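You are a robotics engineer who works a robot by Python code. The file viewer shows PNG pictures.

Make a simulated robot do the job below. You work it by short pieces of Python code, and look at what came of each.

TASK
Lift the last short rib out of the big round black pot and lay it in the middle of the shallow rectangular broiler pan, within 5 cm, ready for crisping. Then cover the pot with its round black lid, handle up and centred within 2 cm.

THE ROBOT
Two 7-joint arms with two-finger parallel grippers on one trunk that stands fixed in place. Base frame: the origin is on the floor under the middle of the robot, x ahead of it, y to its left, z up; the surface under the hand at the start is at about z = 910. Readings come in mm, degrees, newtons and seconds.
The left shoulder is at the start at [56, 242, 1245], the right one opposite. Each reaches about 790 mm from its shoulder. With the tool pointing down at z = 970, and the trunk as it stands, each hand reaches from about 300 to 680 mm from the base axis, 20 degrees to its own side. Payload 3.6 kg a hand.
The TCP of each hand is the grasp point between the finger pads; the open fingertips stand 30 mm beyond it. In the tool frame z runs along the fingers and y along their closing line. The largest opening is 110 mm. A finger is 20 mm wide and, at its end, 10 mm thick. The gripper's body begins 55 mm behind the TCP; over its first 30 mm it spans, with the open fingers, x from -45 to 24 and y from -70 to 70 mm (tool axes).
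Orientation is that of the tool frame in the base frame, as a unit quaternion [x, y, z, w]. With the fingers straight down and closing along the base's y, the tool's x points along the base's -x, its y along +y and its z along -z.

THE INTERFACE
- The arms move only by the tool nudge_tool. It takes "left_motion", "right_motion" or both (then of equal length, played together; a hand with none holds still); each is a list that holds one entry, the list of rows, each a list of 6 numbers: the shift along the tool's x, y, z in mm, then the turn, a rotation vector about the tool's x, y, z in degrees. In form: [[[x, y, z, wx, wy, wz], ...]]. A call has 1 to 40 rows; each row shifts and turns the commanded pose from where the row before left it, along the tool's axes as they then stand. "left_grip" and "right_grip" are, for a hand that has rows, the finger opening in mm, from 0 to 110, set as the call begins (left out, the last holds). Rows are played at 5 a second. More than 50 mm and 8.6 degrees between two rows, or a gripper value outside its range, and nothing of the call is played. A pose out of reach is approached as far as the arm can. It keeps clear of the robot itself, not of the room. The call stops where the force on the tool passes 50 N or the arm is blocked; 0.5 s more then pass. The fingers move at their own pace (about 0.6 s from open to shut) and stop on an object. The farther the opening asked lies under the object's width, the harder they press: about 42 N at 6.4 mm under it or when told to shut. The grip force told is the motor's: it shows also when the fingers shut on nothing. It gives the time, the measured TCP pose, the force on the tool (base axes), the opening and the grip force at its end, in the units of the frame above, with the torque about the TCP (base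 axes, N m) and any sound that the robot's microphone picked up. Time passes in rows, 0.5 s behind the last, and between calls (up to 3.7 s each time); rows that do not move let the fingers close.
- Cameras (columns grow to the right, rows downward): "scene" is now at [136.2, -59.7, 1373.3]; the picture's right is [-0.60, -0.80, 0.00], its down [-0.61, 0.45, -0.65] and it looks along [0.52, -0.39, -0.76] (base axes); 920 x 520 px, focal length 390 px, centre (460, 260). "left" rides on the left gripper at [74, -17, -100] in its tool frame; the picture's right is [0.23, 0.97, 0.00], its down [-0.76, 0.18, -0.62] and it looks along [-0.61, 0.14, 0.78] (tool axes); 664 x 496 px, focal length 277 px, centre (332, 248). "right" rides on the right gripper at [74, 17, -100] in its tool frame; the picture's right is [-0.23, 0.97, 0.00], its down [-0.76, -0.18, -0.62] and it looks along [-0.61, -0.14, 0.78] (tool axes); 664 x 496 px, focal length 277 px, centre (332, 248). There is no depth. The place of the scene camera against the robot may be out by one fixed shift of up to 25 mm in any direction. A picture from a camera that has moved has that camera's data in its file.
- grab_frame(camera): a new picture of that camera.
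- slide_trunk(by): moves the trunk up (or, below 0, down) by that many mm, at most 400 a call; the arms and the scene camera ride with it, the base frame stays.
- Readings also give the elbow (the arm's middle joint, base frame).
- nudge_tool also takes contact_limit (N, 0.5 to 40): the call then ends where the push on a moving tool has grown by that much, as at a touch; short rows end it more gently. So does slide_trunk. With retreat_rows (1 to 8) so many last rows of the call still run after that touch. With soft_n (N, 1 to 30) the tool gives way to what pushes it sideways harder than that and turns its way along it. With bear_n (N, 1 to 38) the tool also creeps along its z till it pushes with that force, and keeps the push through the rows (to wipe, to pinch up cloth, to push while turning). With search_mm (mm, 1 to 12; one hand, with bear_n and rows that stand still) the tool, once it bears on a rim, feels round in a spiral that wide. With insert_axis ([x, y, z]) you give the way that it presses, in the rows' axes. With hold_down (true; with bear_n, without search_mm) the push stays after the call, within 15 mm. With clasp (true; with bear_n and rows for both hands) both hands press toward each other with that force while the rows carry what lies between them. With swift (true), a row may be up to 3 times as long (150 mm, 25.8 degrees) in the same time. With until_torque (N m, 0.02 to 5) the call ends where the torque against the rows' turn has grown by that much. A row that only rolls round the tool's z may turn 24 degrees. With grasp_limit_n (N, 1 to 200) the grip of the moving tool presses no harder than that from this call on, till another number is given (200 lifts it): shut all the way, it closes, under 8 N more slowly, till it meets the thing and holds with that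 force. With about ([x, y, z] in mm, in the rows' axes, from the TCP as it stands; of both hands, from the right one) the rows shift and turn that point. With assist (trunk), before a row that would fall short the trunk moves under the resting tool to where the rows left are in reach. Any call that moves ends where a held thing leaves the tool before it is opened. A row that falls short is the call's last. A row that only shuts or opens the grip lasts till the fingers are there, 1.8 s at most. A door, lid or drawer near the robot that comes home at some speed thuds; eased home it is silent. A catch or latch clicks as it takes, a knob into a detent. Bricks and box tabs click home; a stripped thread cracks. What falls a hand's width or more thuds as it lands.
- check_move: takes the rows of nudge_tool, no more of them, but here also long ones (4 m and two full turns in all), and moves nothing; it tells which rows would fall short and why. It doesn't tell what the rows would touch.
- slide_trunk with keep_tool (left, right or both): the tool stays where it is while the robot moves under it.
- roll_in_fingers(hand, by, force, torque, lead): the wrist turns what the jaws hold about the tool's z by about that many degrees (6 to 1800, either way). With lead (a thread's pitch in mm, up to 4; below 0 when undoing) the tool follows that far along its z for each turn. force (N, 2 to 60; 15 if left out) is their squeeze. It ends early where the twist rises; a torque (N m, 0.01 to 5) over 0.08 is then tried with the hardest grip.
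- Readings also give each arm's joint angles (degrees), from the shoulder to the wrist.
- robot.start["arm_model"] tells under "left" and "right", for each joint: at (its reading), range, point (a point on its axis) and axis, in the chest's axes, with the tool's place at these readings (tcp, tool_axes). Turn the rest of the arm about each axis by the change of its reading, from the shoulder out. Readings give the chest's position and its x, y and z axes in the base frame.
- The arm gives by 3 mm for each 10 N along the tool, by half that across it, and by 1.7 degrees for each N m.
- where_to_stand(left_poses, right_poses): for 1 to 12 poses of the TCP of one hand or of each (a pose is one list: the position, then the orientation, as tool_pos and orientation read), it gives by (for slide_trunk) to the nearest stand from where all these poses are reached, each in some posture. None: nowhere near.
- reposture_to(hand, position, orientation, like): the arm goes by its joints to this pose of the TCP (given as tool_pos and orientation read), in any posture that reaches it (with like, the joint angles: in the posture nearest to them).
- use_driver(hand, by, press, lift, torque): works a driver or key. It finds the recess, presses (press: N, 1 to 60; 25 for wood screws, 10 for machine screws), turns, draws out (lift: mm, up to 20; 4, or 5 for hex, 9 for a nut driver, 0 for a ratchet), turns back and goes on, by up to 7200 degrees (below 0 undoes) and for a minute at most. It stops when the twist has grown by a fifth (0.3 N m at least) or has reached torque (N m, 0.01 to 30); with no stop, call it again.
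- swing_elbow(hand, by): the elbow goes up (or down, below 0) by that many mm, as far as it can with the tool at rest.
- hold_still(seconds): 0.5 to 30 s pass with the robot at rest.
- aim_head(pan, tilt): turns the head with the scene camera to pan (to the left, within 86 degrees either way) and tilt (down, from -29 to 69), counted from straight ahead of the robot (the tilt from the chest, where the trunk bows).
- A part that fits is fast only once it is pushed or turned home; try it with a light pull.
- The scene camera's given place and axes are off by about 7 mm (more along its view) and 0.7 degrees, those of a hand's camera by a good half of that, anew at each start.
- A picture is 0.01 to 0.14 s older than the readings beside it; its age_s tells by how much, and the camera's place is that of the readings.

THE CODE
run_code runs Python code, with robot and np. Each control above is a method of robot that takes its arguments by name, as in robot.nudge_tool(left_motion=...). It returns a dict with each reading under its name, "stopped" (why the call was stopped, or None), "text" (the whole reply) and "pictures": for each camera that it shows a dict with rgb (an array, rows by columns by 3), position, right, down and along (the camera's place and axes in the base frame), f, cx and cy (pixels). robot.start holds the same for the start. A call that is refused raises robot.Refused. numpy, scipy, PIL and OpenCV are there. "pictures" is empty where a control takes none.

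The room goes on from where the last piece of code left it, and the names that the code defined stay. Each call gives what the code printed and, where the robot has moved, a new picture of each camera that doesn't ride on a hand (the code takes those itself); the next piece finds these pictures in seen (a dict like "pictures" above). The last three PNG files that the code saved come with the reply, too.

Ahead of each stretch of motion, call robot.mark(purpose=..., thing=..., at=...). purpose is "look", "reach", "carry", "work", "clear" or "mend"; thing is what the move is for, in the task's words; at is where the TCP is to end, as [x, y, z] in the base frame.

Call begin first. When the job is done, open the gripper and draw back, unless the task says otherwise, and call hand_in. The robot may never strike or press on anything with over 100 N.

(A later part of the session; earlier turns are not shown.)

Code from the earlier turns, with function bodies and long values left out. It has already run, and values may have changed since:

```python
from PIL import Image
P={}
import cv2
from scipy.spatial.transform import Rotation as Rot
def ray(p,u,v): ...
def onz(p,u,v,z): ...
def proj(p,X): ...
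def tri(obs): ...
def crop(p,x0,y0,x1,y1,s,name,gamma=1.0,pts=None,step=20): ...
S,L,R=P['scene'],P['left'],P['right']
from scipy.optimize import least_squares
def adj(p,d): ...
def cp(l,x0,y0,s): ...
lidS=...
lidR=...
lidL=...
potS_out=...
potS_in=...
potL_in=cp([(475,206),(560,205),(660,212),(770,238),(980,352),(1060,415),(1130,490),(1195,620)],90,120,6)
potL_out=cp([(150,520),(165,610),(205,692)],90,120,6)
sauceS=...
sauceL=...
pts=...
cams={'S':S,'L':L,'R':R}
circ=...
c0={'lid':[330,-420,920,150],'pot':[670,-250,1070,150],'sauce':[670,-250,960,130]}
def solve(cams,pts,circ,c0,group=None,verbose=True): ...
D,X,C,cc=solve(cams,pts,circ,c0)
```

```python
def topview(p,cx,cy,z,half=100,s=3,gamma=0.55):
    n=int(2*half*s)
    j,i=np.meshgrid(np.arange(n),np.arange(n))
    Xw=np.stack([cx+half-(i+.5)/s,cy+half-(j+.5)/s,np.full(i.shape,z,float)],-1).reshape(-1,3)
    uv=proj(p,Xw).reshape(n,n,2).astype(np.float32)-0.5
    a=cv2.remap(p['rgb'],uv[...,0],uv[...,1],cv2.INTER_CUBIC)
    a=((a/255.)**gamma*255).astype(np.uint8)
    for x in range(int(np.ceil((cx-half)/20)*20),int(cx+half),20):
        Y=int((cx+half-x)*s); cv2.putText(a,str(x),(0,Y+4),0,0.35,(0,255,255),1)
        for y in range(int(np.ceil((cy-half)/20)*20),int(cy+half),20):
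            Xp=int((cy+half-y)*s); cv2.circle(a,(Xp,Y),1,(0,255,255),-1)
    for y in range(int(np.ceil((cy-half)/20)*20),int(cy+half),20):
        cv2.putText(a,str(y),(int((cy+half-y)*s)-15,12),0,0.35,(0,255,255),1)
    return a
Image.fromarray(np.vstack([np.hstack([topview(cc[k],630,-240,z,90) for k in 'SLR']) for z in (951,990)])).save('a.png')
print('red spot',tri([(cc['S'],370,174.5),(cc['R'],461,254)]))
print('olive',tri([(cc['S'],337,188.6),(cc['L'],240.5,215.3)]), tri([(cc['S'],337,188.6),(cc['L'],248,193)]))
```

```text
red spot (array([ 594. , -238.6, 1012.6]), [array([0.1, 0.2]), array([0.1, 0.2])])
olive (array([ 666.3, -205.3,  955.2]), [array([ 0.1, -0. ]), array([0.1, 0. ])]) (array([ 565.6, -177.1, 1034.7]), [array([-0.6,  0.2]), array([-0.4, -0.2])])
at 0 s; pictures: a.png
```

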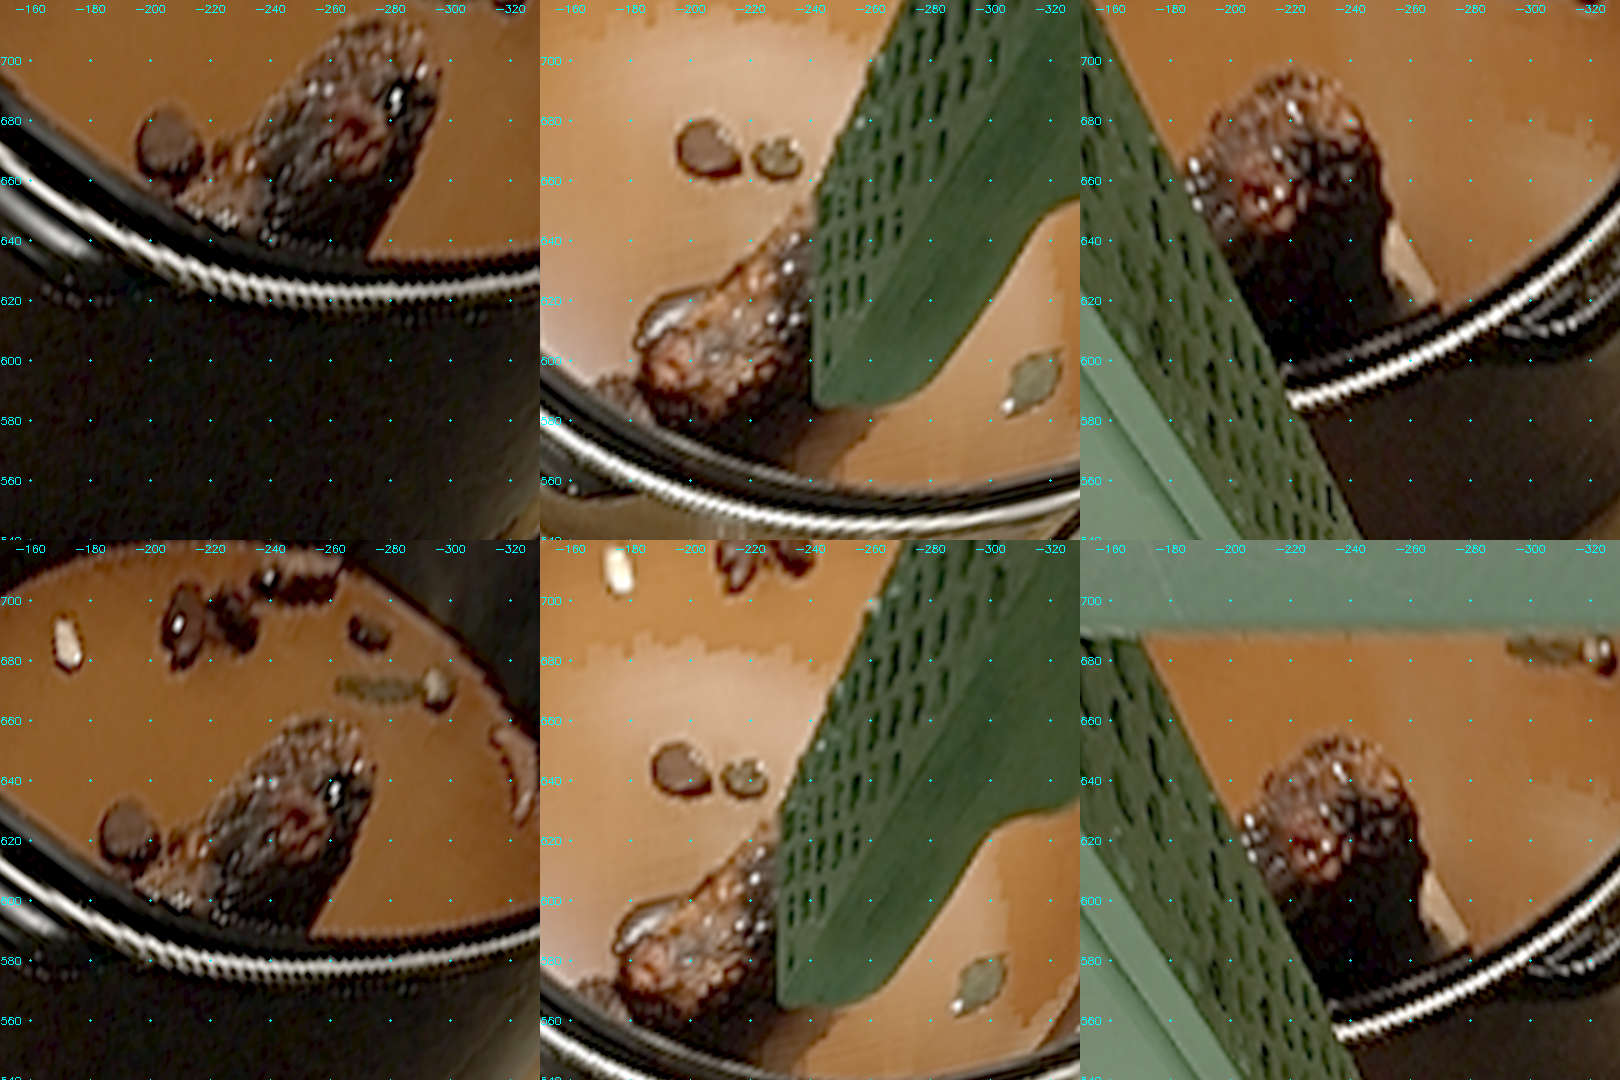

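```python
def Rtool(yaw,tilt=0,roll=0):
    # yaw: heading of the tool's -x about base z; tilt: fingers lean along that heading
    return Rot.from_euler('z',yaw,degrees=True)*Rot.from_euler('y',-tilt,degrees=True)*Rot.from_euler('x',roll,degrees=True)*Rot.from_quat([0,1,0,0])
for name,ps in {'rib':[[590,-228,990,*Rtool(-45).as_quat()]],'pan':[[545,-633,958,*Rtool(-45).as_quat()]],'panhi':[[545,-633,1040,*Rtool(-45).as_quat()]],'lid':[[313,-393,985,*Rtool(-51).as_quat()]],'lidpot':[[651,-233,1125,*Rtool(-40).as_quat()],[651,-233,1170,*Rtool(-40).as_quat()]]}.items():
    r=robot.where_to_stand(right_poses=[[float(v) for v in p] for p in ps]); print(name,r['text'])
robot.mark(purpose='look',thing='room above the broiler pan and pot',at=[338,-397,1255])
r=robot.aim_head(pan=-38,tilt=29)
print(r['text'])
```

```text
rib by: -200.0
pan by: None
panhi by: None
lid by: 0.0
lidpot by: None
time_s: 1.2
left_tool_pos: [405.0, -74.1, 1344.3]
left_orientation: [-0.002, 1.0, 0.001, -0.001]
left_ft_force: [0.0, 0.3, -0.5]
left_ft_torque: [-0.04, -0.04, 0.0]
left_opening: 110.0
left_grip_force: 0.0
left_joint angles: [140.0, -7.1, -98.2, 58.5, -90.4, 127.2, -158.0]
left_elbow: [277.9, 176.2, 1457.0]
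right_tool_pos: [338.4, -397.1, 1255.4]
right_orientation: [0.0, 1.0, 0.0, 0.001]
right_ft_force: [0.0, -0.4, -0.4]
right_ft_torque: [0.03, -0.02, 0.0]
right_opening: 110.3
right_grip_force: 0.0
right_joint angles: [12.7, 130.7, 4.6, 113.2, 163.9, -102.4, 52.3]
right_elbow: [59.0, -477.5, 1450.1]
trunk travel left (down, up): [-360.0, 403.0]
chest position: [35.6, 0.2, 1246.9]
chest axes: [[0.9951, 0.0, -0.0994], [0.0, 1.0, 0.0002], [0.0994, -0.0002, 0.9951]]
head pan, tilt: [-38.1, 29.1]
at 1 s; pictures: scene
```

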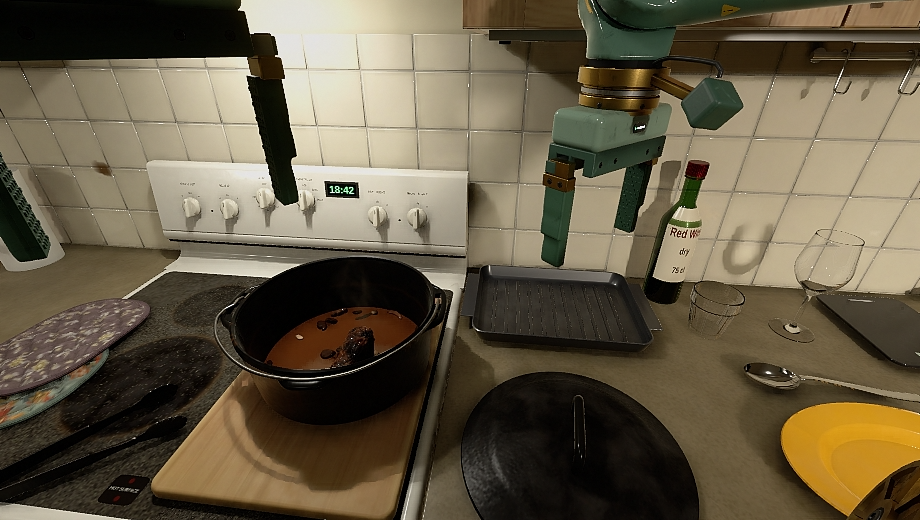

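```python
S2=seen['scene']; print({k:v for k,v in S2.items() if k!='rgb'})
def wts(*ps):
    r=robot.where_to_stand(right_poses=[[float(v) for v in (*p,*Rr.as_quat())] for p,Rr in ps]); return r['by']
def Rlean(yaw,tilt,head):
    # tool with given yaw, fingers leaning by tilt toward base heading head
    ax=np.array([np.sin(np.radians(head)),-np.cos(np.radians(head)),0])
    return Rot.from_rotvec(ax*np.radians(tilt))*Rtool(yaw)
for yaw in (-45,-20,0,135):
    print('yaw',yaw)
    print(' pan',[(t,wts(([545,-633,960],Rlean(yaw,t,-40)))) for t in (5,10,15,20,25,30)])
    print(' rib',[(t,wts(([590,-228,992],Rlean(yaw,t,-45)))) for t in (-5,0,5,10,15,20)])
    print(' ribhi',[(t,wts(([590,-228,1130],Rlean(yaw,t,-45)))) for t in (-5,0,5,10,15,20)])
    print(' lidpot',[(t,wts(([651,-233,1125],Rlean(yaw,t,yaw if yaw<100 else -45)))) for t in (5,10,15,20,25,30,40)])
```

```text
{'position': array([ 150.8,  -74.2, 1412. ]), 'right': array([-0.6, -0.8,  0. ]), 'down': array([-0.4,  0.3, -0.9]), 'along': array([ 0.7, -0.5, -0.5]), 'f': 390.5, 'cx': 460.0, 'cy': 260.0, 'age_s': 0.044}
yaw -45
 pan [(5, -200.0), (10, -200.0), (15, -200.0), (20, -200.0), (25, -200.0), (30, -200.0)]
 rib [(-5, -200.0), (0, -200.0), (5, -200.0), (10, -100.0), (15, -100.0), (20, -100.0)]
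 ribhi [(-5, -100.0), (0, -100.0), (5, -100.0), (10, -100.0), (15, -100.0), (20, -100.0)]
 lidpot [(5, None), (10, -100.0), (15, -100.0), (20, -100.0), (25, -100.0), (30, -100.0), (40, -100.0)]
yaw -20
 pan [(5, -200.0), (10, -200.0), (15, -200.0), (20, -200.0), (25, -200.0), (30, -200.0)]
 rib [(-5, -200.0), (0, -200.0), (5, -200.0), (10, -100.0), (15, -100.0), (20, -100.0)]
 ribhi [(-5, -100.0), (0, -100.0), (5, -100.0), (10, -100.0), (15, -100.0), (20, -100.0)]
 lidpot [(5, None), (10, -100.0), (15, -100.0), (20, -100.0), (25, -100.0), (30, -100.0), (40, 0.0)]
yaw 0
 pan [(5, -200.0), (10, -200.0), (15, -200.0), (20, -200.0), (25, -200.0), (30, -200.0)]
 rib [(-5, -200.0), (0, -200.0), (5, -200.0), (10, -100.0), (15, -100.0), (20, -100.0)]
 ribhi [(-5, -100.0), (0, -100.0), (5, -100.0), (10, -100.0), (15, -100.0), (20, -100.0)]
 lidpot [(5, None), (10, -100.0), (15, -100.0), (20, -100.0), (25, -100.0), (30, -100.0), (40, 0.0)]
yaw 135
 pan [(5, -200.0), (10, -200.0), (15, -200.0), (20, -200.0), (25, -200.0), (30, -200.0)]
 rib [(-5, -200.0), (0, -200.0), (5, -200.0), (10, -100.0), (15, -100.0), (20, -100.0)]
 ribhi [(-5, -100.0), (0, -100.0), (5, -100.0), (10, -100.0), (15, -100.0), (20, -100.0)]
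 lidpot [(5, None), (10, -100.0), (15, -100.0), (20, -100.0), (25, -100.0), (30, -100.0), (40, -100.0)]
at 1 s; pictures: scene
```

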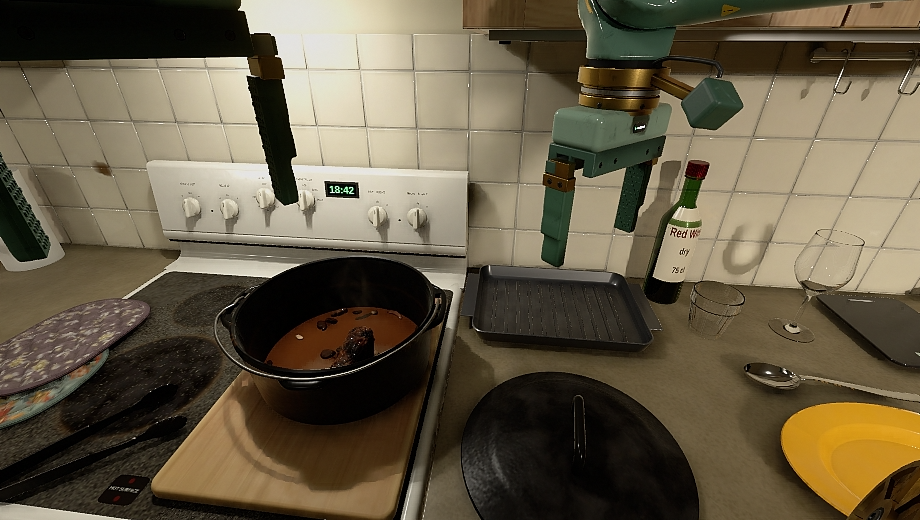

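```python
np.set_printoptions(precision=3,suppress=True,linewidth=160)
last=robot.start
cur=[np.array(last['right_tool_pos'],float),Rot.from_quat(last['right_orientation'])]
def rows_to(poses,start=None):
    p,Rr=start or cur; out=[]
    for q,Q in poses:
        q=np.array(q,float)
        out.append([float(v) for v in (*Rr.inv().apply(q-p),*(Rr.inv()*Q).as_rotvec(degrees=True))]); p,Rr=q,Q
    return out
def chk(poses):
    r=robot.check_move(right_motion=[rows_to(poses)]); return r['text']
base=[([450,-310,1150],Rtool(-25)),([590,-228,1120],Rtool(-45)),([590,-228,992],Rtool(-45)),([600,-230,1125],Rtool(-45))]
print(chk(base))
for t in (0,5,10,15):
    print(t,chk(base+[([560,-450,1120],Rlean(-45,t,-40)),([545,-633,1000],Rlean(-45,t,-40)),([545,-633,960],Rlean(-45,t,-40))]))
for t in (0,5,10,15,20):
    print('lid',t,chk([([313,-393,990],Rtool(-51,t)),([330,-390,1150],Rtool(-51,t)),([651,-233,1150],Rtool(-10,t)),([651,-233,1120],Rtool(-10,t))]))
print({k:v for k,v in S2.items() if k!='rgb'})
crop(S2,440,0,780,280,4,'a.png',0.6)
crop(S2,200,240,470,440,5,'b.png',0.55)
```

```text
right hand would fall short: row 2, 3, 4 (row 2: joint 1, 2 at its end (1 is at the shoulder); short by 24.0 mm and 3.0 degrees; another posture of the arm reaches the last pose; with assist the robot looks for a place from which the rows are in reach)
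0 right hand would fall short: row 2, 3, 4, 6, 7 (row 2: joint 1, 2 at its end (1 is at the shoulder); short by 24.0 mm and 3.0 degrees; the last pose is in reach with the trunk moved by -100.0 mm; with assist the robot looks for a place from which the rows are in reach)
5 right hand would fall short: row 2, 3, 4, 6, 7 (row 2: joint 1, 2 at its end (1 is at the shoulder); short by 24.0 mm and 3.0 degrees; the last pose is in reach with the trunk moved by -50.0 mm; with assist the robot looks for a place from which the rows are in reach)
10 right hand would fall short: row 2, 3, 4, 6, 7 (row 2: joint 1, 2 at its end (1 is at the shoulder); short by 24.0 mm and 3.0 degrees; another posture of the arm reaches the last pose; with assist the robot looks for a place from which the rows are in reach)
15 right hand would fall short: row 2, 3, 4, 7 (row 2: joint 1, 2 at its end (1 is at the shoulder); short by 24.0 mm and 3.0 degrees; another posture of the arm reaches the last pose; with assist the robot looks for a place from which the rows are in reach)
lid 0 right hand would fall short: row 3, 4 (row 3: joint 1, 2 at its end (1 is at the shoulder); short by 74.0 mm and 8.0 degrees; another posture of the arm reaches the last pose; with assist the robot looks for a place from which the rows are in reach)
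lid 5 right hand would fall short: row 3, 4 (row 3: joint 1, 2 at its end (1 is at the shoulder); short by 62.0 mm and 7.0 degrees; another posture of the arm reaches the last pose; with assist the robot looks for a place from which the rows are in reach)
lid 10 right hand would fall short: row 3, 4 (row 3: joint 1, 2 at its end (1 is at the shoulder); short by 52.0 mm and 6.0 degrees; another posture of the arm reaches the last pose; with assist the robot looks for a place from which the rows are in reach)
lid 15 every row is in reach
lid 20 every row is in reach
{'position': array([ 150.8,  -74.2, 1412. ]), 'right': array([-0.617, -0.787,  0.   ]), 'down': array([-0.383,  0.3  , -0.874]), 'along': array([ 0.688, -0.538, -0.487]), 'f': 390.5, 'cx': 460.0, 'cy': 260.0, 'age_s': 0.044}
at 1 s; pictures: scene, a.png, b.png
```

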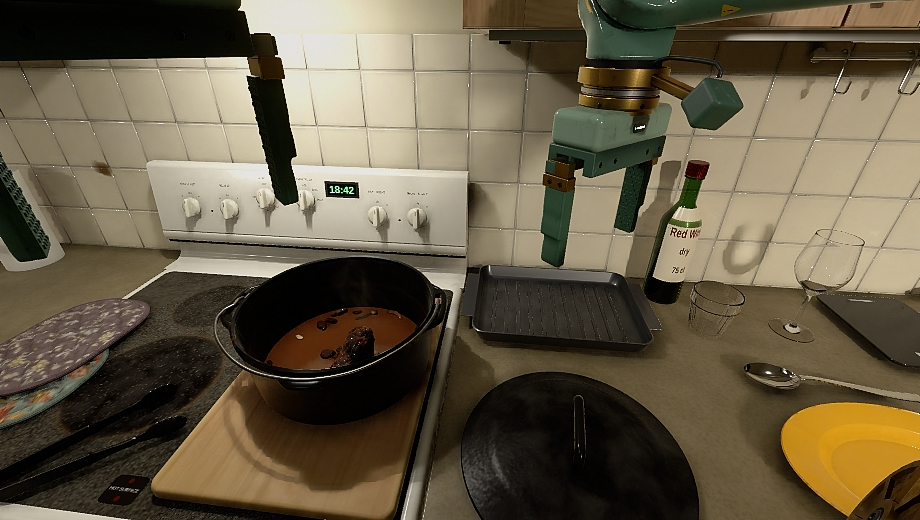

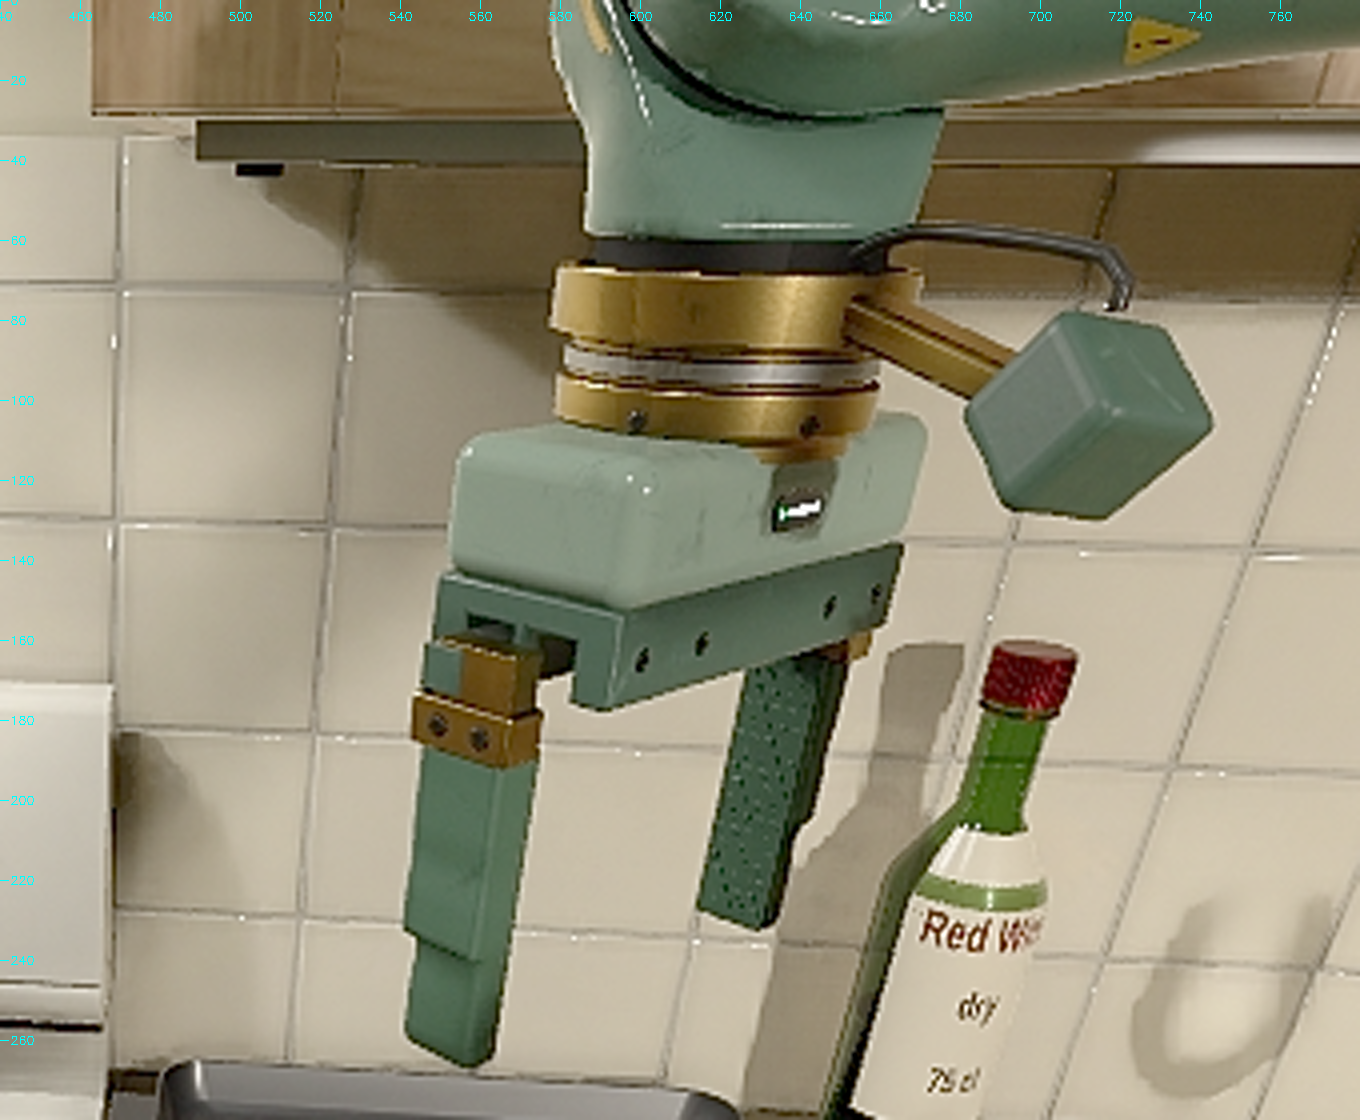

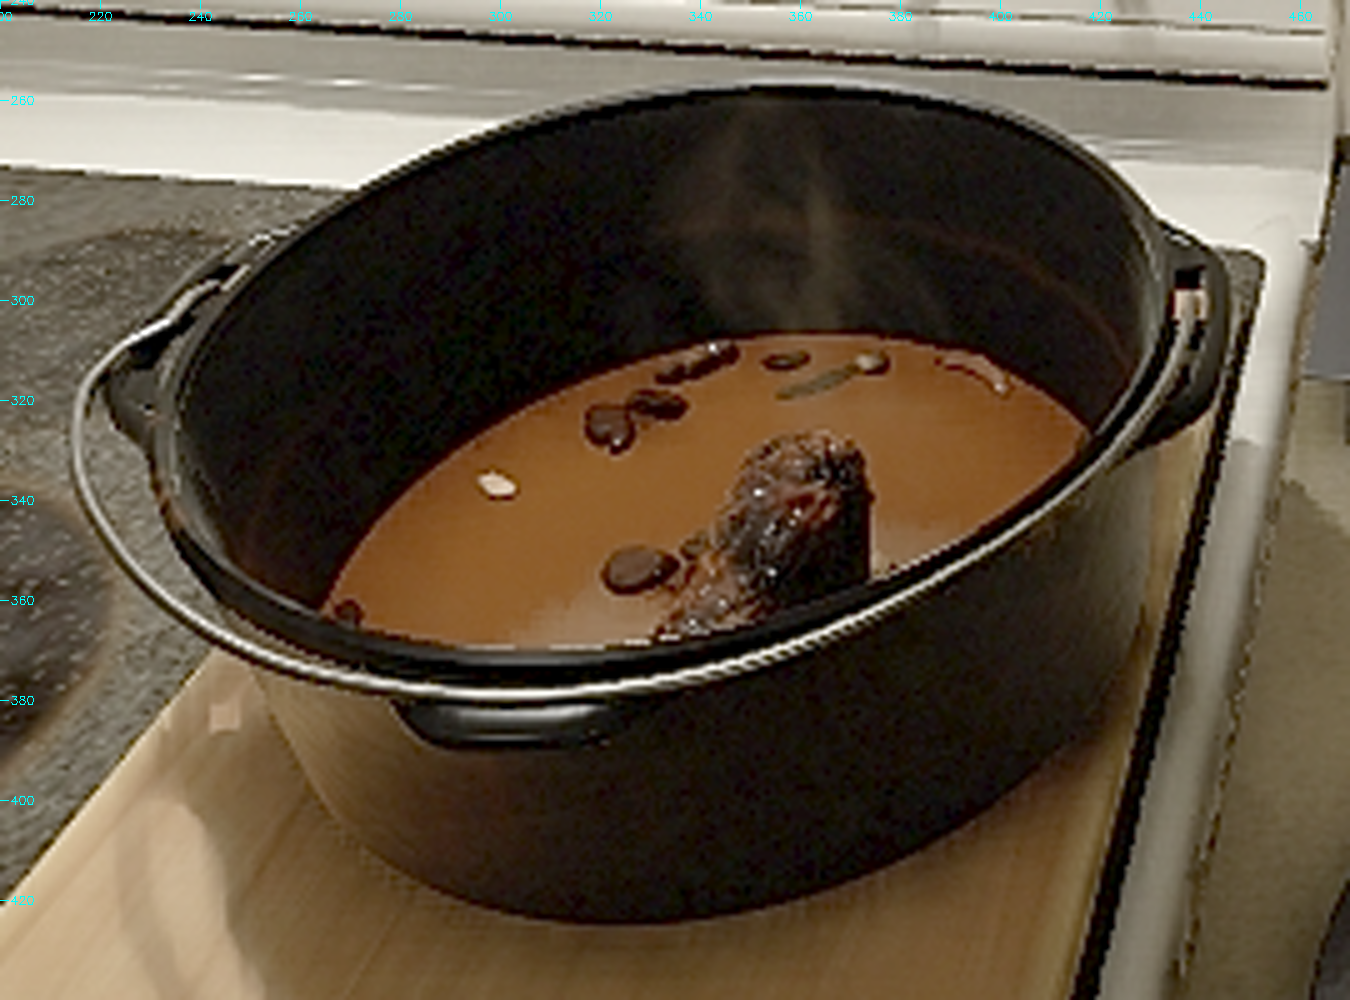

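```python
AM=robot.start['arm_model']['right']
q0=np.array(AM['at']); lo,hi=np.array(AM['range']).T
PT=np.array(AM['point']); AX=np.array(AM['axis']); AX/=np.linalg.norm(AX,axis=1)[:,None]
TA=np.array(AM['tool_axes']).T
def fk(q,chest):
    cpos,CA=chest
    Rm=np.eye(3);t=np.zeros(3);js=[]
    for i in range(7):
        js.append(Rm@PT[i]+t)
        Ri=Rot.from_rotvec(AX[i]*np.radians(q[i]-q0[i])).as_matrix()
        t=t+Rm@(PT[i]-Ri@PT[i]); Rm=Rm@Ri
    return cpos+CA@(Rm@np.array(AM['tcp'])+t),CA@Rm@TA,cpos+np.array(js)@CA.T
def chest_of(r): return np.array(r['chest position']),np.array(r['chest axes']).T
ch0=chest_of(robot.start)
print(fk(q0,ch0))
def ik(p,Rr,qs,chest,w=0.01):
    def f(q):
        a,b,_=fk(q,chest)
        return np.concatenate([a-p,5*(Rot.from_matrix(b)*Rr.inv()).as_rotvec(degrees=True),w*(q-qs)])
    s=least_squares(f,np.clip(qs,lo+.1,hi-.1),bounds=(lo,hi)); return s.x,np.linalg.norm(s.fun[:6])
np.set_printoptions(precision=0,suppress=True,linewidth=160)
path=[('st',[338,-397,1130],Rtool(0)),('mid',[460,-310,1125],Rtool(-22)),('ribhi',[595,-230,1120],Rtool(-45)),('rib',[595,-230,992],Rtool(-45)),('ribhi',[600,-232,1125],Rtool(-45)),('m',[565,-450,1115],Rtool(-45)),('panhi',[540,-628,1010],Rtool(-45,5)),('pan',[540,-628,960],Rtool(-45,3)),('up',[500,-590,1060],Rtool(-45,5)),('lid',[313,-393,990],Rtool(-51,10)),('lidup',[313,-393,1150],Rtool(-51,10)),('pot',[651,-233,1150],Rtool(-10,10)),('pot',[651,-233,1120],Rtool(-10,10))]
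for dz in (-100,-150,-200):
    ch=(ch0[0]+[0,0,dz],ch0[1]); q=q0.copy(); print(dz)
    for n,p,Rr in path:
        q,e=ik(np.array(p,float),Rr,q,ch); print('  ',n,q,round(e,1),fk(q,ch)[2][3])
```

```text
(array([ 337.101, -396.008, 1256.805]), array([[-1.   ,  0.   ,  0.002],
       [ 0.   ,  1.   , -0.001],
       [-0.002, -0.001, -1.   ]]), array([[  55.034, -173.2  , 1245.226],
       [  55.034, -241.2  , 1245.212],
       [  47.525, -312.112, 1305.848],
       [  58.574, -476.041, 1452.651],
       [ 153.882, -463.846, 1464.038],
       [ 336.682, -395.946, 1446.797],
       [ 336.818, -395.935, 1391.808]]))
-100
   st [ 12. 128.   3. 116. 159. -99.  53.] 0.0 [  63. -486. 1340.]
   mid [-20. 145.  24.  96. 164. -89.  72.] 0.0 [ 194. -409. 1371.]
   ribhi [ -66.  147.   88.   67.  144. -124.  124.] 31.6 [ 319. -387. 1232.]
   rib [-66. 147.  65.  74. 137. -94. 109.] 24.8 [ 321. -389. 1220.]
   ribhi [ -66.  147.   89.   67.  144. -125.  123.] 35.4 [ 319. -387. 1232.]
   m [ -66.  136.   88.   47.  143. -136.   99.] 0.0 [ 288. -436. 1221.]
   panhi [-66. 135.  33.  23. 164. -97.  45.] 5.5 [ 284. -450. 1195.]
   pan [-66. 133.  27.  32. 164. -87.  43.] 14.7 [ 275. -460. 1191.]
   up [-38. 130.  17.  55. 157. -92.  56.] 0.0 [ 219. -475. 1274.]
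   lid [  4. 134. -14. 138. 116. -58. 109.] 0.0 [  89. -472. 1355.]
   lidup [ 22. 142.  -5. 125. 156. -85.  96.] 0.0 [  15. -435. 1388.]
   pot [ -65.  147.   90.   65.  130. -113.   80.] 55.1 [ 317. -387. 1236.]
   pot [ -66.  147.   86.   66.  129. -108.   78.] 48.6 [ 319. -387. 1231.]
-150
   st [  12.  125.   12.  112.  164. -112.   61.] 12.2 [  65. -494. 1280.]
   mid [ -29.  136.   48.   90.  164. -114.   92.] 0.0 [ 205. -444. 1281.]
   ribhi [ -62.  147.   90.   66.  149. -131.  127.] 44.1 [ 312. -387. 1200.]
   rib [ -66.  147.   74.   71.  139. -106.  114.] 22.7 [ 320. -388. 1175.]
   ribhi [ -62.  147.   90.   65.  149. -130.  126.] 48.2 [ 311. -387. 1201.]
   m [ -62.  142.   91.   35.  148. -148.  102.] 0.0 [ 300. -409. 1195.]
   panhi [ -66.  138.   39.   13.  164. -109.   47.] 8.3 [ 295. -435. 1151.]
   pan [-66. 135.  34.  23. 164. -99.  46.] 11.1 [ 283. -451. 1145.]
   up [ -38.  130.   26.   49.  157. -104.   61.] 0.0 [ 220. -473. 1228.]
   lid [ 13. 133. -11. 136. 130. -70. 105.] 0.0 [  56. -473. 1306.]
   lidup [ 23. 141.   0. 118. 164. -98.  99.] 0.0 [  11. -436. 1337.]
   pot [ -61.  147.   90.   64.  134. -117.   80.] 68.7 [ 309. -387. 1206.]
   pot [ -63.  147.   90.   65.  132. -115.   80.] 60.2 [ 314. -387. 1194.]
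-200
   st [  13.  126.   15.  109.  164. -114.   61.] 43.5 [  60. -488. 1238.]
   mid [ -34.  133.   63.   87.  164. -127.  102.] 24.1 [ 214. -451. 1216.]
   ribhi [ -57.  147.   90.   64.  154. -135.  130.] 59.7 [ 303. -387. 1170.]
   rib [ -66.  147.   83.   68.  142. -118.  120.] 26.7 [ 319. -387. 1129.]
   ribhi [ -57.  147.   90.   64.  154. -135.  129.] 64.1 [ 302. -387. 1172.]
   m [ -57.  147.   90.   27.  154. -156.  105.] 10.3 [ 302. -387. 1172.]
   panhi [ -66.  138.   87.   11.  124. -122.   54.] 17.0 [ 293. -430. 1123.]
   pan [ -66.  138.   41.   13.  164. -111.   48.] 13.8 [ 294. -436. 1101.]
   up [ -40.  133.   34.   39.  160. -118.   64.] 0.0 [ 233. -460. 1183.]
   lid [ 20. 129.  -6. 132. 141. -86. 108.] 0.0 [  35. -484. 1242.]
   lidup [  22.  134.   10.  113.  164. -111.  110.] 27.0 [  20. -462. 1265.]
   pot [ -56.  147.   90.   63.  138. -120.   81.] 85.2 [ 300. -387. 1176.]
   pot [ -59.  147.   90.   64.  136. -118.   81.] 75.0 [ 306. -387. 1164.]
at 1 s; pictures: none, as the robot has not moved
```

```python
rng=np.random.default_rng(0)
def sols(p,Rr,ch,n=60):
    out=[]
    for _ in range(n):
        q,e=ik(np.array(p,float),Rr,rng.uniform(lo,hi),ch,w=0.003)
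        if e<0.5 and all(np.abs(q-o).max()>15 for o in out): out.append(q)
    return out
for dz in (0,-100):
  ch=(ch0[0]+[0,0,dz],ch0[1]); print('dz',dz)
  for q in sorted(sols([575,-225,1150],Rtool(-45),ch),key=lambda q:np.abs(q-q0).max()):
    T=np.array([fk(q0+(q-q0)*t,ch)[0] for t in np.linspace(0,1,21)])
    Z=np.array([fk(q0+(q-q0)*t,ch)[1][2,2] for t in np.linspace(0,1,21)])
    print(q,'elbow',fk(q,ch)[2][3],'margin',np.minimum(q-lo,hi-q).min().round(),'min',T.min(0),'max',T.max(0),'tilt',np.degrees(np.arccos(-Z.max())).round())
```

```text
dz 0
[ 103.   31.  -84.   69.  137. -126.  128.] elbow [ 335. -377. 1283.] margin 27.0 min [ 337. -484. 1092.] max [ 575. -225. 1257.] tilt 30.0
[  93.   28.  -65.   69.  135. -144.  139.] elbow [ 342. -367. 1243.] margin 20.0 min [ 337. -490. 1096.] max [ 575. -225. 1257.] tilt 25.0
[  86.   25.  -51.   69.  141. -164.  154.] elbow [ 347. -351. 1215.] margin 0.0 min [ 337. -491. 1099.] max [ 575. -225. 1257.] tilt 23.0
[ 114.   30. -106.   69.  143. -110.  117.] elbow [ 327. -373. 1329.] margin 21.0 min [ 337. -474. 1085.] max [ 575. -225. 1257.] tilt 36.0
[ 124.   26. -126.   69.  152.  -97.  106.] elbow [ 318. -356. 1371.] margin 12.0 min [ 336. -463. 1076.] max [ 575. -222. 1257.] tilt 44.0
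[ 132.   19. -144.   69.  -67.   87. -135.] elbow [ 311. -326. 1404.] margin 3.0 min [ 337. -569. 1121.] max [ 656. -125. 1257.] tilt 90.0
[ 123.   27. -122.   69.  -91.   99. -133.] elbow [ 320. -360. 1362.] margin 25.0 min [ 337. -587. 1133.] max [ 635. -155. 1257.] tilt 98.0
[ 133.  -21.  147.   69. -115.  -86.   49.] elbow [ 305. -142. 1406.] margin 0.0 min [  86. -869. 1006.] max [ 575. -225. 1588.] tilt 107.0
[ 110.   31.  -97.   69. -118.  116. -136.] elbow [ 330. -376. 1311.] margin 36.0 min [ 337. -589. 1137.] max [ 606. -189. 1310.] tilt 105.0
[  98.   30.  -76.   69. -143.  134. -146.] elbow [ 338. -374. 1265.] margin 21.0 min [ 337. -580. 1137.] max [ 581. -218. 1357.] tilt 109.0
dz -100
[ 112.   25.  -80.   57.  152. -146.  137.] elbow [ 337. -348. 1231.] margin 12.0 min [ 337. -490. 1039.] max [ 575. -225. 1157.] tilt 34.0
[ 123.   25. -106.   57.  157. -126.  120.] elbow [ 320. -346. 1275.] margin 7.0 min [ 336. -479. 1025.] max [ 575. -225. 1157.] tilt 41.0
[ 130.   22. -122.   57.  164. -116.  111.] elbow [ 310. -335. 1302.] margin 0.0 min [ 336. -471. 1015.] max [ 575. -225. 1157.] tilt 46.0
[137. -20. 140.  57.   7. 108. 172.] elbow [ 296. -151. 1325.] margin 0.0 min [ -58. -879.  960.] max [ 585. -225. 1601.] tilt 168.0
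[ 139.   14. -147.   57.  -65.  103. -149.] elbow [ 296. -301. 1337.] margin 0.0 min [ 337. -581. 1086.] max [ 670. -134. 1157.] tilt 97.0
[ 129.   22. -120.   57.  -95.  117. -146.] elbow [ 311. -336. 1299.] margin 26.0 min [ 337. -601. 1114.] max [ 640. -166. 1203.] tilt 106.0
[ 135.  -22.  135.   57.  -99. -110.   60.] elbow [ 298. -144. 1318.] margin 1.0 min [ 154. -860.  983.] max [ 584. -225. 1454.] tilt 96.0
at 1 s; pictures: none, as the robot has not moved
```

```python
pe=np.array([565,-222,1175.]);Re=Rtool(-45)
qe,e=ik(pe,Re,np.array([100,30,-76,70,137,-133,132.]),ch0); print(qe,e)
for t in np.linspace(0,1,11):
    a,b,js=fk(q0+(qe-q0)*t,ch0)
    w=js[5]
    print(round(t,1),'tcp',a,'tilt',np.degrees(np.arccos(-b[2,2])).round(),'wrist',w,'s',((w[0]-w[1])/1.414).round(),'elb',js[3],'dpot',np.hypot(a[0]-651,a[1]+233).round())
path2=[('rib',[595,-230,997],Rtool(-45,3)),('ribhi',[600,-232,1130],Rtool(-45,3)),('m',[565,-450,1125],Rtool(-45,8)),('panhi',[540,-628,1010],Rtool(-42,12)),('pan',[540,-628,965],Rtool(-42,10)),('up',[500,-590,1060],Rtool(-45,10)),('lid',[313,-393,990],Rtool(-51,15)),('lidup',[313,-393,1150],Rtool(-51,15)),('pot',[651,-233,1150],Rtool(-10,15)),('pot',[651,-233,1120],Rtool(-10,15))]
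q=qe.copy()
for n,p,Rr in path2:
    q,e=ik(np.array(p,float),Rr,q,ch0); print('  ',n,q,round(e,1),fk(q,ch0)[2][3])
```

```text
[ 102.   31.  -78.   70.  141. -135.  135.] 0.00027839239329094286
code12:7: RuntimeWarning: invalid value encountered in arccos
  print(round(t,1),'tcp',a,'tilt',np.degrees(np.arccos(-b[2,2])).round(),'wrist',w,'s',((w[0]-w[1])/1.414).round(),'elb',js[3],'dpot',np.hypot(a[0]-651,a[1]+233).round())
0.0 tcp [ 337. -396. 1257.] tilt nan wrist [ 337. -396. 1447.] s 518.0 elb [  59. -476. 1453.] dpot 354.0
0.1 tcp [ 337. -440. 1247.] tilt 8.0 wrist [ 323. -463. 1435.] s 556.0 elb [  39. -510. 1405.] dpot 376.0
0.2 tcp [ 342. -470. 1223.] tilt 15.0 wrist [ 320. -514. 1406.] s 590.0 elb [  36. -535. 1353.] dpot 389.0
0.3 tcp [ 357. -481. 1190.] tilt 21.0 wrist [ 332. -546. 1367.] s 621.0 elb [  50. -550. 1301.] dpot 385.0
0.4 tcp [ 382. -474. 1157.] tilt 26.0 wrist [ 361. -554. 1328.] s 647.0 elb [  80. -553. 1256.] dpot 361.0
0.5 tcp [ 415. -449. 1130.] tilt 28.0 wrist [ 402. -539. 1297.] s 665.0 elb [ 122. -546. 1222.] dpot 320.0
0.6 tcp [ 451. -411. 1114.] tilt 29.0 wrist [ 449. -502. 1280.] s 673.0 elb [ 171. -529. 1204.] dpot 267.0
0.7 tcp [ 487. -364. 1111.] tilt 26.0 wrist [ 495. -447. 1281.] s 667.0 elb [ 223. -503. 1202.] dpot 210.0
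0.8 tcp [ 519. -314. 1120.] tilt 20.0 wrist [ 533. -379. 1299.] s 645.0 elb [ 270. -467. 1217.] dpot 155.0
0.9 tcp [ 545. -266. 1142.] tilt 12.0 wrist [ 557. -302. 1328.] s 608.0 elb [ 309. -425. 1245.] dpot 111.0
1.0 tcp [ 565. -222. 1175.] tilt nan wrist [ 565. -222. 1365.] s 557.0 elb [ 334. -378. 1284.] dpot 87.0
   rib [  84.   29.  -79.   65.  110. -109.  116.] 0.0 [ 337. -367. 1191.]
   ribhi [  99.   28.  -81.   63.  128. -125.  123.] 0.0 [ 343. -362. 1267.]
   m [  95.   53.  -75.   68.  120. -123.  100.] 0.0 [ 267. -472. 1251.]
   panhi [ 83.  57. -75.  41. 104. -92.  53.] 0.0 [ 245. -488. 1211.]
   pan [ 79.  52. -74.  30. 105. -87.  45.] 0.0 [ 263. -469. 1192.]
   up [  87.   69.  -76.   67.  111. -104.   75.] 0.0 [ 191. -523. 1231.]
   lid [ 76.  90. -87. 139.  92. -98. 134.] 0.0 [  81. -553. 1237.]
   lidup [  96.   89.  -69.  138.  142. -136.  149.] 0.0 [  86. -553. 1256.]
   pot [  96.   24.  -70.   57.  108. -117.   79.] 0.0 [ 351. -344. 1255.]
   pot [  92.   25.  -70.   59.  105. -114.   78.] 0.0 [ 349. -349. 1238.]
at 1 s; pictures: none, as the robot has not moved
```

```python
def corr(p,g):
    B=np.stack([p['right'],p['down'],p['along']],1); d=D[g]
    return adj(p,np.concatenate([B@d[:3],B@d[3:]]))
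S2c=corr(S2,'S')
wl=[onz(cc['S'],*uv,910) for uv in [(50,75),(165,84),(660,120),(790,130.5),(900,140)]]
fr=[onz(cc['S'],*uv,910) for uv in [(432,342),(500,348.5),(650,369.5),(725,378)]]
print(np.array(wl),np.array(fr))
d=fr[-1]-fr[0]; d/=np.linalg.norm(d); nrm=np.array([-d[1],d[0],0]); print(np.degrees(np.arctan2(nrm[1],nrm[0])))
print('wall s',[round(w@nrm) for w in wl],'front s',[round(w@nrm) for w in fr])
print('stove edge w',[round(onz(cc['S'],*uv,915)@d) for uv in [(431,340),(462,190)]])
for s_ in (550,600,650,700):
    o,dd=ray(S2c,463,28.5); q=o+dd*(s_-o@nrm)/(dd@nrm); o,d2=ray(S2c,560,40); q2=o+d2*(s_+30-o@nrm)/(d2@nrm); print(s_,q,round(q@d),q2)
def clear(qa,qb,sf):
    m=1e9;mz=1e9
    for t in np.linspace(0,1,41):
        a,b,js=fk(qa+(qb-qa)*t,ch0); w=js[5]
        m=min(m,np.linalg.norm([max(sf-w@nrm,0),max(1420-w[2],0),max(-140-w@d,0)]));mz=min(mz,a[2])
    return round(m),round(mz)
print('start wrist s',fk(q0,ch0)[2][5]@nrm)
for p,y in [([565,-222,1175],-45),([500,-250,1160],-40),([450,-280,1160],-30),([420,-300,1160],-25),([400,-320,1150],-20)]:
    q,e=ik(np.array(p,float),Rtool(y),np.array([85,50,-65,100,140,-135,125.]),ch0)
    print(p,q,round(e,1),[clear(q0,q,sf) for sf in (590,620,650)])
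```

```text
[[ 1577.   174.   910.]
 [ 1351.   -52.   910.]
 [  516.  -905.   910.]
 [  322. -1097.   910.]
 [  165. -1248.   910.]] [[ 361. -185.  910.]
 [ 300. -250.  910.]
 [ 166. -383.  910.]
 [ 104. -448.  910.]]
-44.33742801596812
wall s [1006, 1003, 1002, 997, 990] front s [387, 390, 386, 387]
stove edge w [-121, -120]
550 [ 457. -319. 1419.] -91 [ 419. -401. 1410.]
600 [ 496. -350. 1420.] -96 [ 450. -440. 1410.]
650 [ 536. -382. 1421.] -101 [ 482. -479. 1410.]
700 [ 575. -413. 1421.] -106 [ 514. -518. 1410.]
start wrist s 517.5269354401157
[565, -222, 1175] [ 100.   30.  -74.   70.  141. -139.  138.] 0.0 [(11, 1111), (32, 1111), (56, 1111)]
[500, -250, 1160] [  98.   44.  -74.   93.  144. -138.  141.] 0.0 [(24, 1123), (49, 1123), (74, 1123)]
[450, -280, 1160] [  96.   54.  -71.  105.  149. -139.  136.] 0.0 [(34, 1134), (60, 1134), (87, 1134)]
[420, -300, 1160] [  95.   60.  -69.  112.  151. -140.  132.] 0.0 [(40, 1141), (67, 1141), (94, 1141)]
[400, -320, 1150] [  91.   66.  -66.  116.  151. -140.  125.] 0.0 [(44, 1138), (72, 1138), (100, 1138)]
at 1 s; pictures: none, as the robot has not moved
```

```python
from scipy.spatial.transform import Slerp
from scipy.interpolate import PchipInterpolator
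np.set_printoptions(precision=1,suppress=True,linewidth=160)
def show(r):
    print({k:r[k] for k in r if k in('stopped','time_s','chest position') or k.startswith('right')})
def path(wps,step=35,dang=6,ease=True,start=None):
    p0,R0=start or cur
    Ps=np.array([p0]+[w[0] for w in wps],float); Rs=Rot.concatenate([R0]+[w[1] for w in wps])
    seg=np.maximum(np.linalg.norm(np.diff(Ps,axis=0),axis=1)/step,[np.degrees((Rs[i].inv()*Rs[i+1]).magnitude())/dang for i in range(len(wps))])+1e-6
    u=np.r_[0,np.cumsum(seg)]; f=PchipInterpolator(u,Ps); sl=Slerp(u,Rs)
    n=int(np.ceil(u[-1]+(1.5 if ease else 0))); w=np.ones(n)
    if ease and n>=4: w[[0,-1]]=0.45; w[[1,-2]]=0.8
    t=np.minimum(np.cumsum(w)/w.sum()*u[-1],u[-1])
    return [(f(x),sl(x)) for x in t]
def go(poses,**kw):
    global last
    r=robot.nudge_tool(right_motion=[rows_to(poses)],**kw); last=r
    mp=np.array(r['right_tool_pos'],float)
    if r['stopped'] or np.linalg.norm(mp-poses[-1][0])>15: cur[:]=[mp,Rot.from_quat(r['right_orientation'])]; print('resync'); print(r['text'])
    else: cur[:]=[np.array(poses[-1][0],float),poses[-1][1]]
    show(r); return r
def pic(c='right'): return robot.grab_frame(camera=c)['pictures'][c]
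def big(p,name,g=0.75): crop(p,0,0,p['rgb'].shape[1],p['rgb'].shape[0],2,name,g,step=50)
p1=np.array([415,-305,1150.]);R1=Rtool(-25)
q1,e=ik(p1,R1,np.array([95,60,-72,112,148,-135,130.]),ch0); print(q1,e,[clear(q0,q1,sf) for sf in (590,620,650)])
robot.mark(purpose='reach',thing='short rib',at=[590,-228,995])
r=robot.reposture_to(hand='right',position=p1.tolist(),orientation=R1.as_quat().tolist(),like=q1.tolist()); show(r)
cur[:]=[p1,R1]
R2=pic()
if not r['stopped'] and np.linalg.norm(np.array(r['right_tool_pos'])-p1)<5:
    ps=path([([590,-228,1115],Rtool(-45))])
    t=chk(ps); print(t)
    if t.startswith('every'): r=go(ps)
R3=pic(); big(R2,'a.png'); big(R3,'b.png')
```

```text
[  95.3   62.4  -71.4  113.7  148.4 -135.9  128.4] 9.736532229975444e-05 [(41, 1134), (69, 1134), (97, 1134)]
{'stopped': None, 'time_s': 4.7, 'right_tool_pos': [415.4, -304.5, 1149.9], 'right_orientation': [0.217, 0.976, 0.002, 0.0], 'right_ft_force': [-0.3, 0.5, -0.1], 'right_ft_torque': [-0.03, 0.01, 0.0], 'right_opening': 110.3, 'right_grip_force': 0.0, 'right_joint angles': [97.3, 62.7, -73.9, 113.9, 147.5, -133.7, 127.1], 'right_elbow': [222.7, -507.6, 1259.4], 'chest position': [34.8, -1.0, 1247.7]}
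every row is in reach
{'stopped': None, 'time_s': 6.8, 'right_tool_pos': [589.4, -224.6, 1113.2], 'right_orientation': [0.382, 0.924, 0.0, 0.0], 'right_ft_force': [-0.5, -0.4, 0.3], 'right_ft_torque': [0.01, -0.02, 0.02], 'right_opening': 110.3, 'right_grip_force': 0.0, 'right_joint angles': [94.5, 28.4, -75.4, 64.9, 128.9, -128.2, 126.4], 'right_elbow': [342.0, -361.9, 1246.8], "right joints allow a turn about the tool's z of": [80.0, -320.0], 'chest position': [36.5, -0.6, 1246.4]}
at 7 s; pictures: scene, a.png, b.png
```

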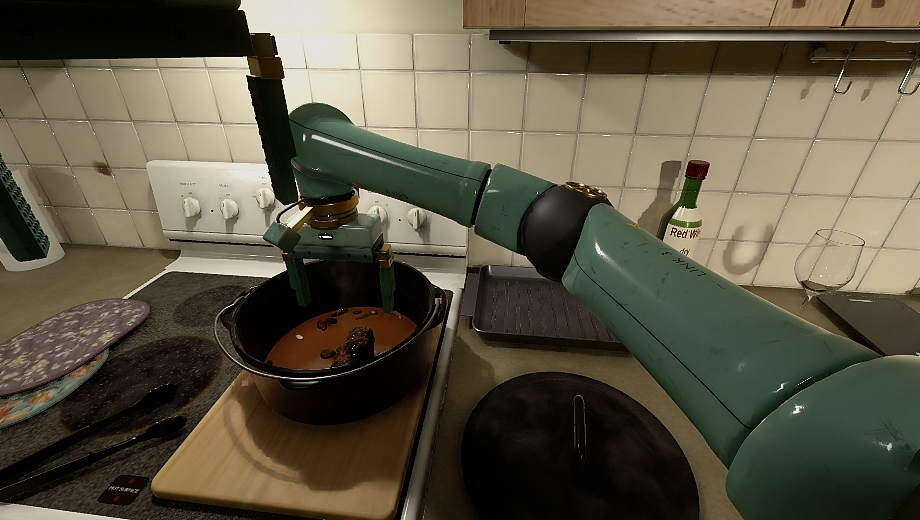

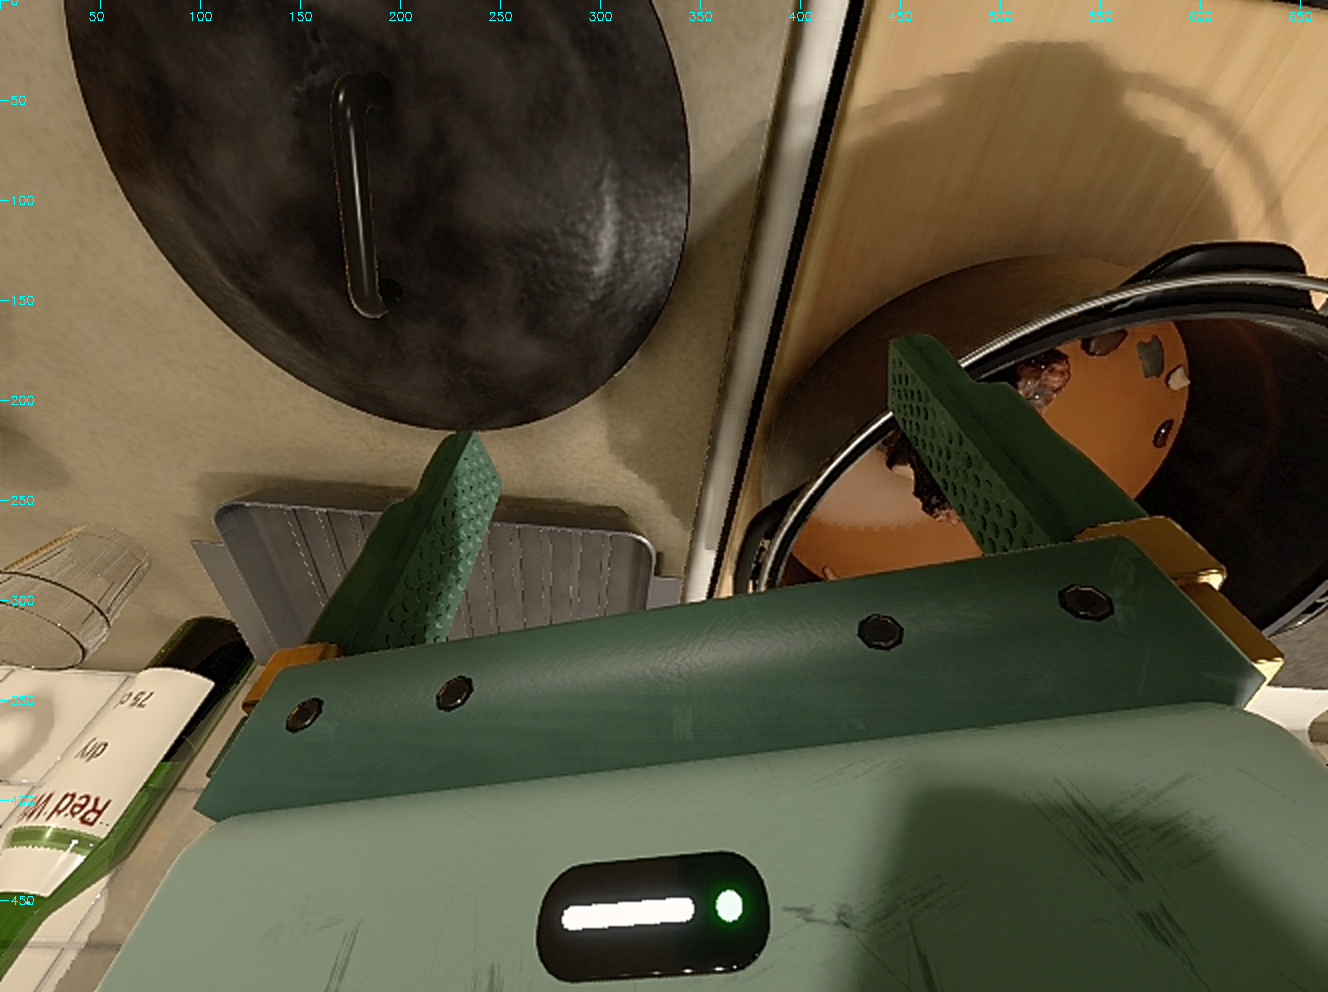

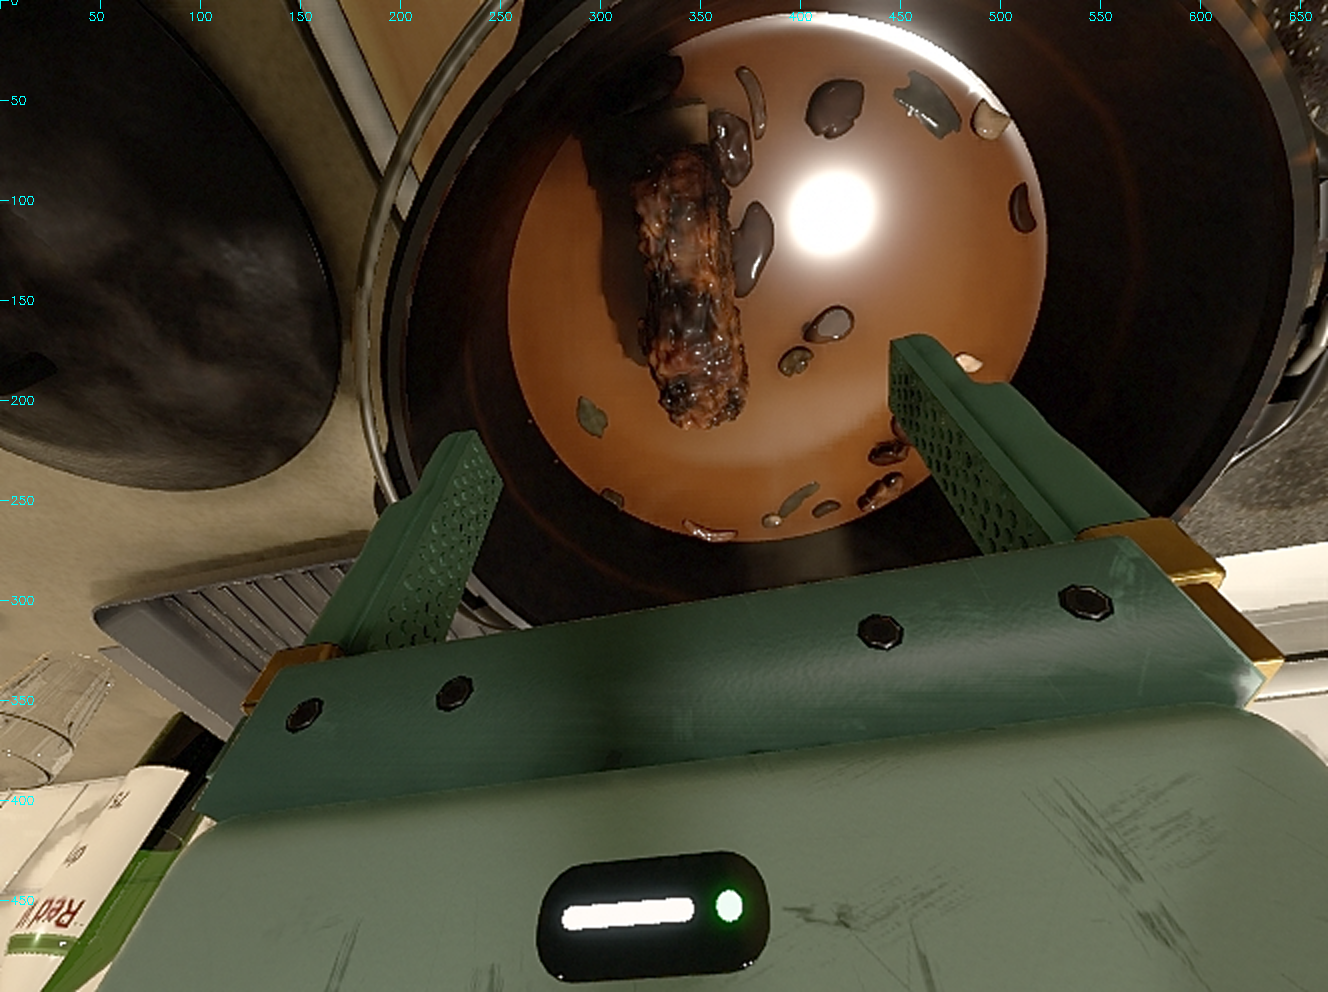

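```python
r=robot.grab_frame(camera='right'); print(r['text']); R3b=r['pictures']['right']; print(R3['position'],R3b['position'])
R3c=corr(R3b,'R')
Image.fromarray(np.vstack([np.hstack([topview(p,600,-230,z,90) for p in (S2c,cc['L'],R3c)]) for z in (955,1000)])).save('a.png')
crop(R3b,170,0,664,330,3,'b.png',0.5)
crop(R2,360,100,664,350,4,'c.png',0.5)
```

```text
taken
[ 550.7 -158.7 1213. ] [ 550.7 -158.7 1213. ]
at 7 s; pictures: a.png, b.png, c.png
```

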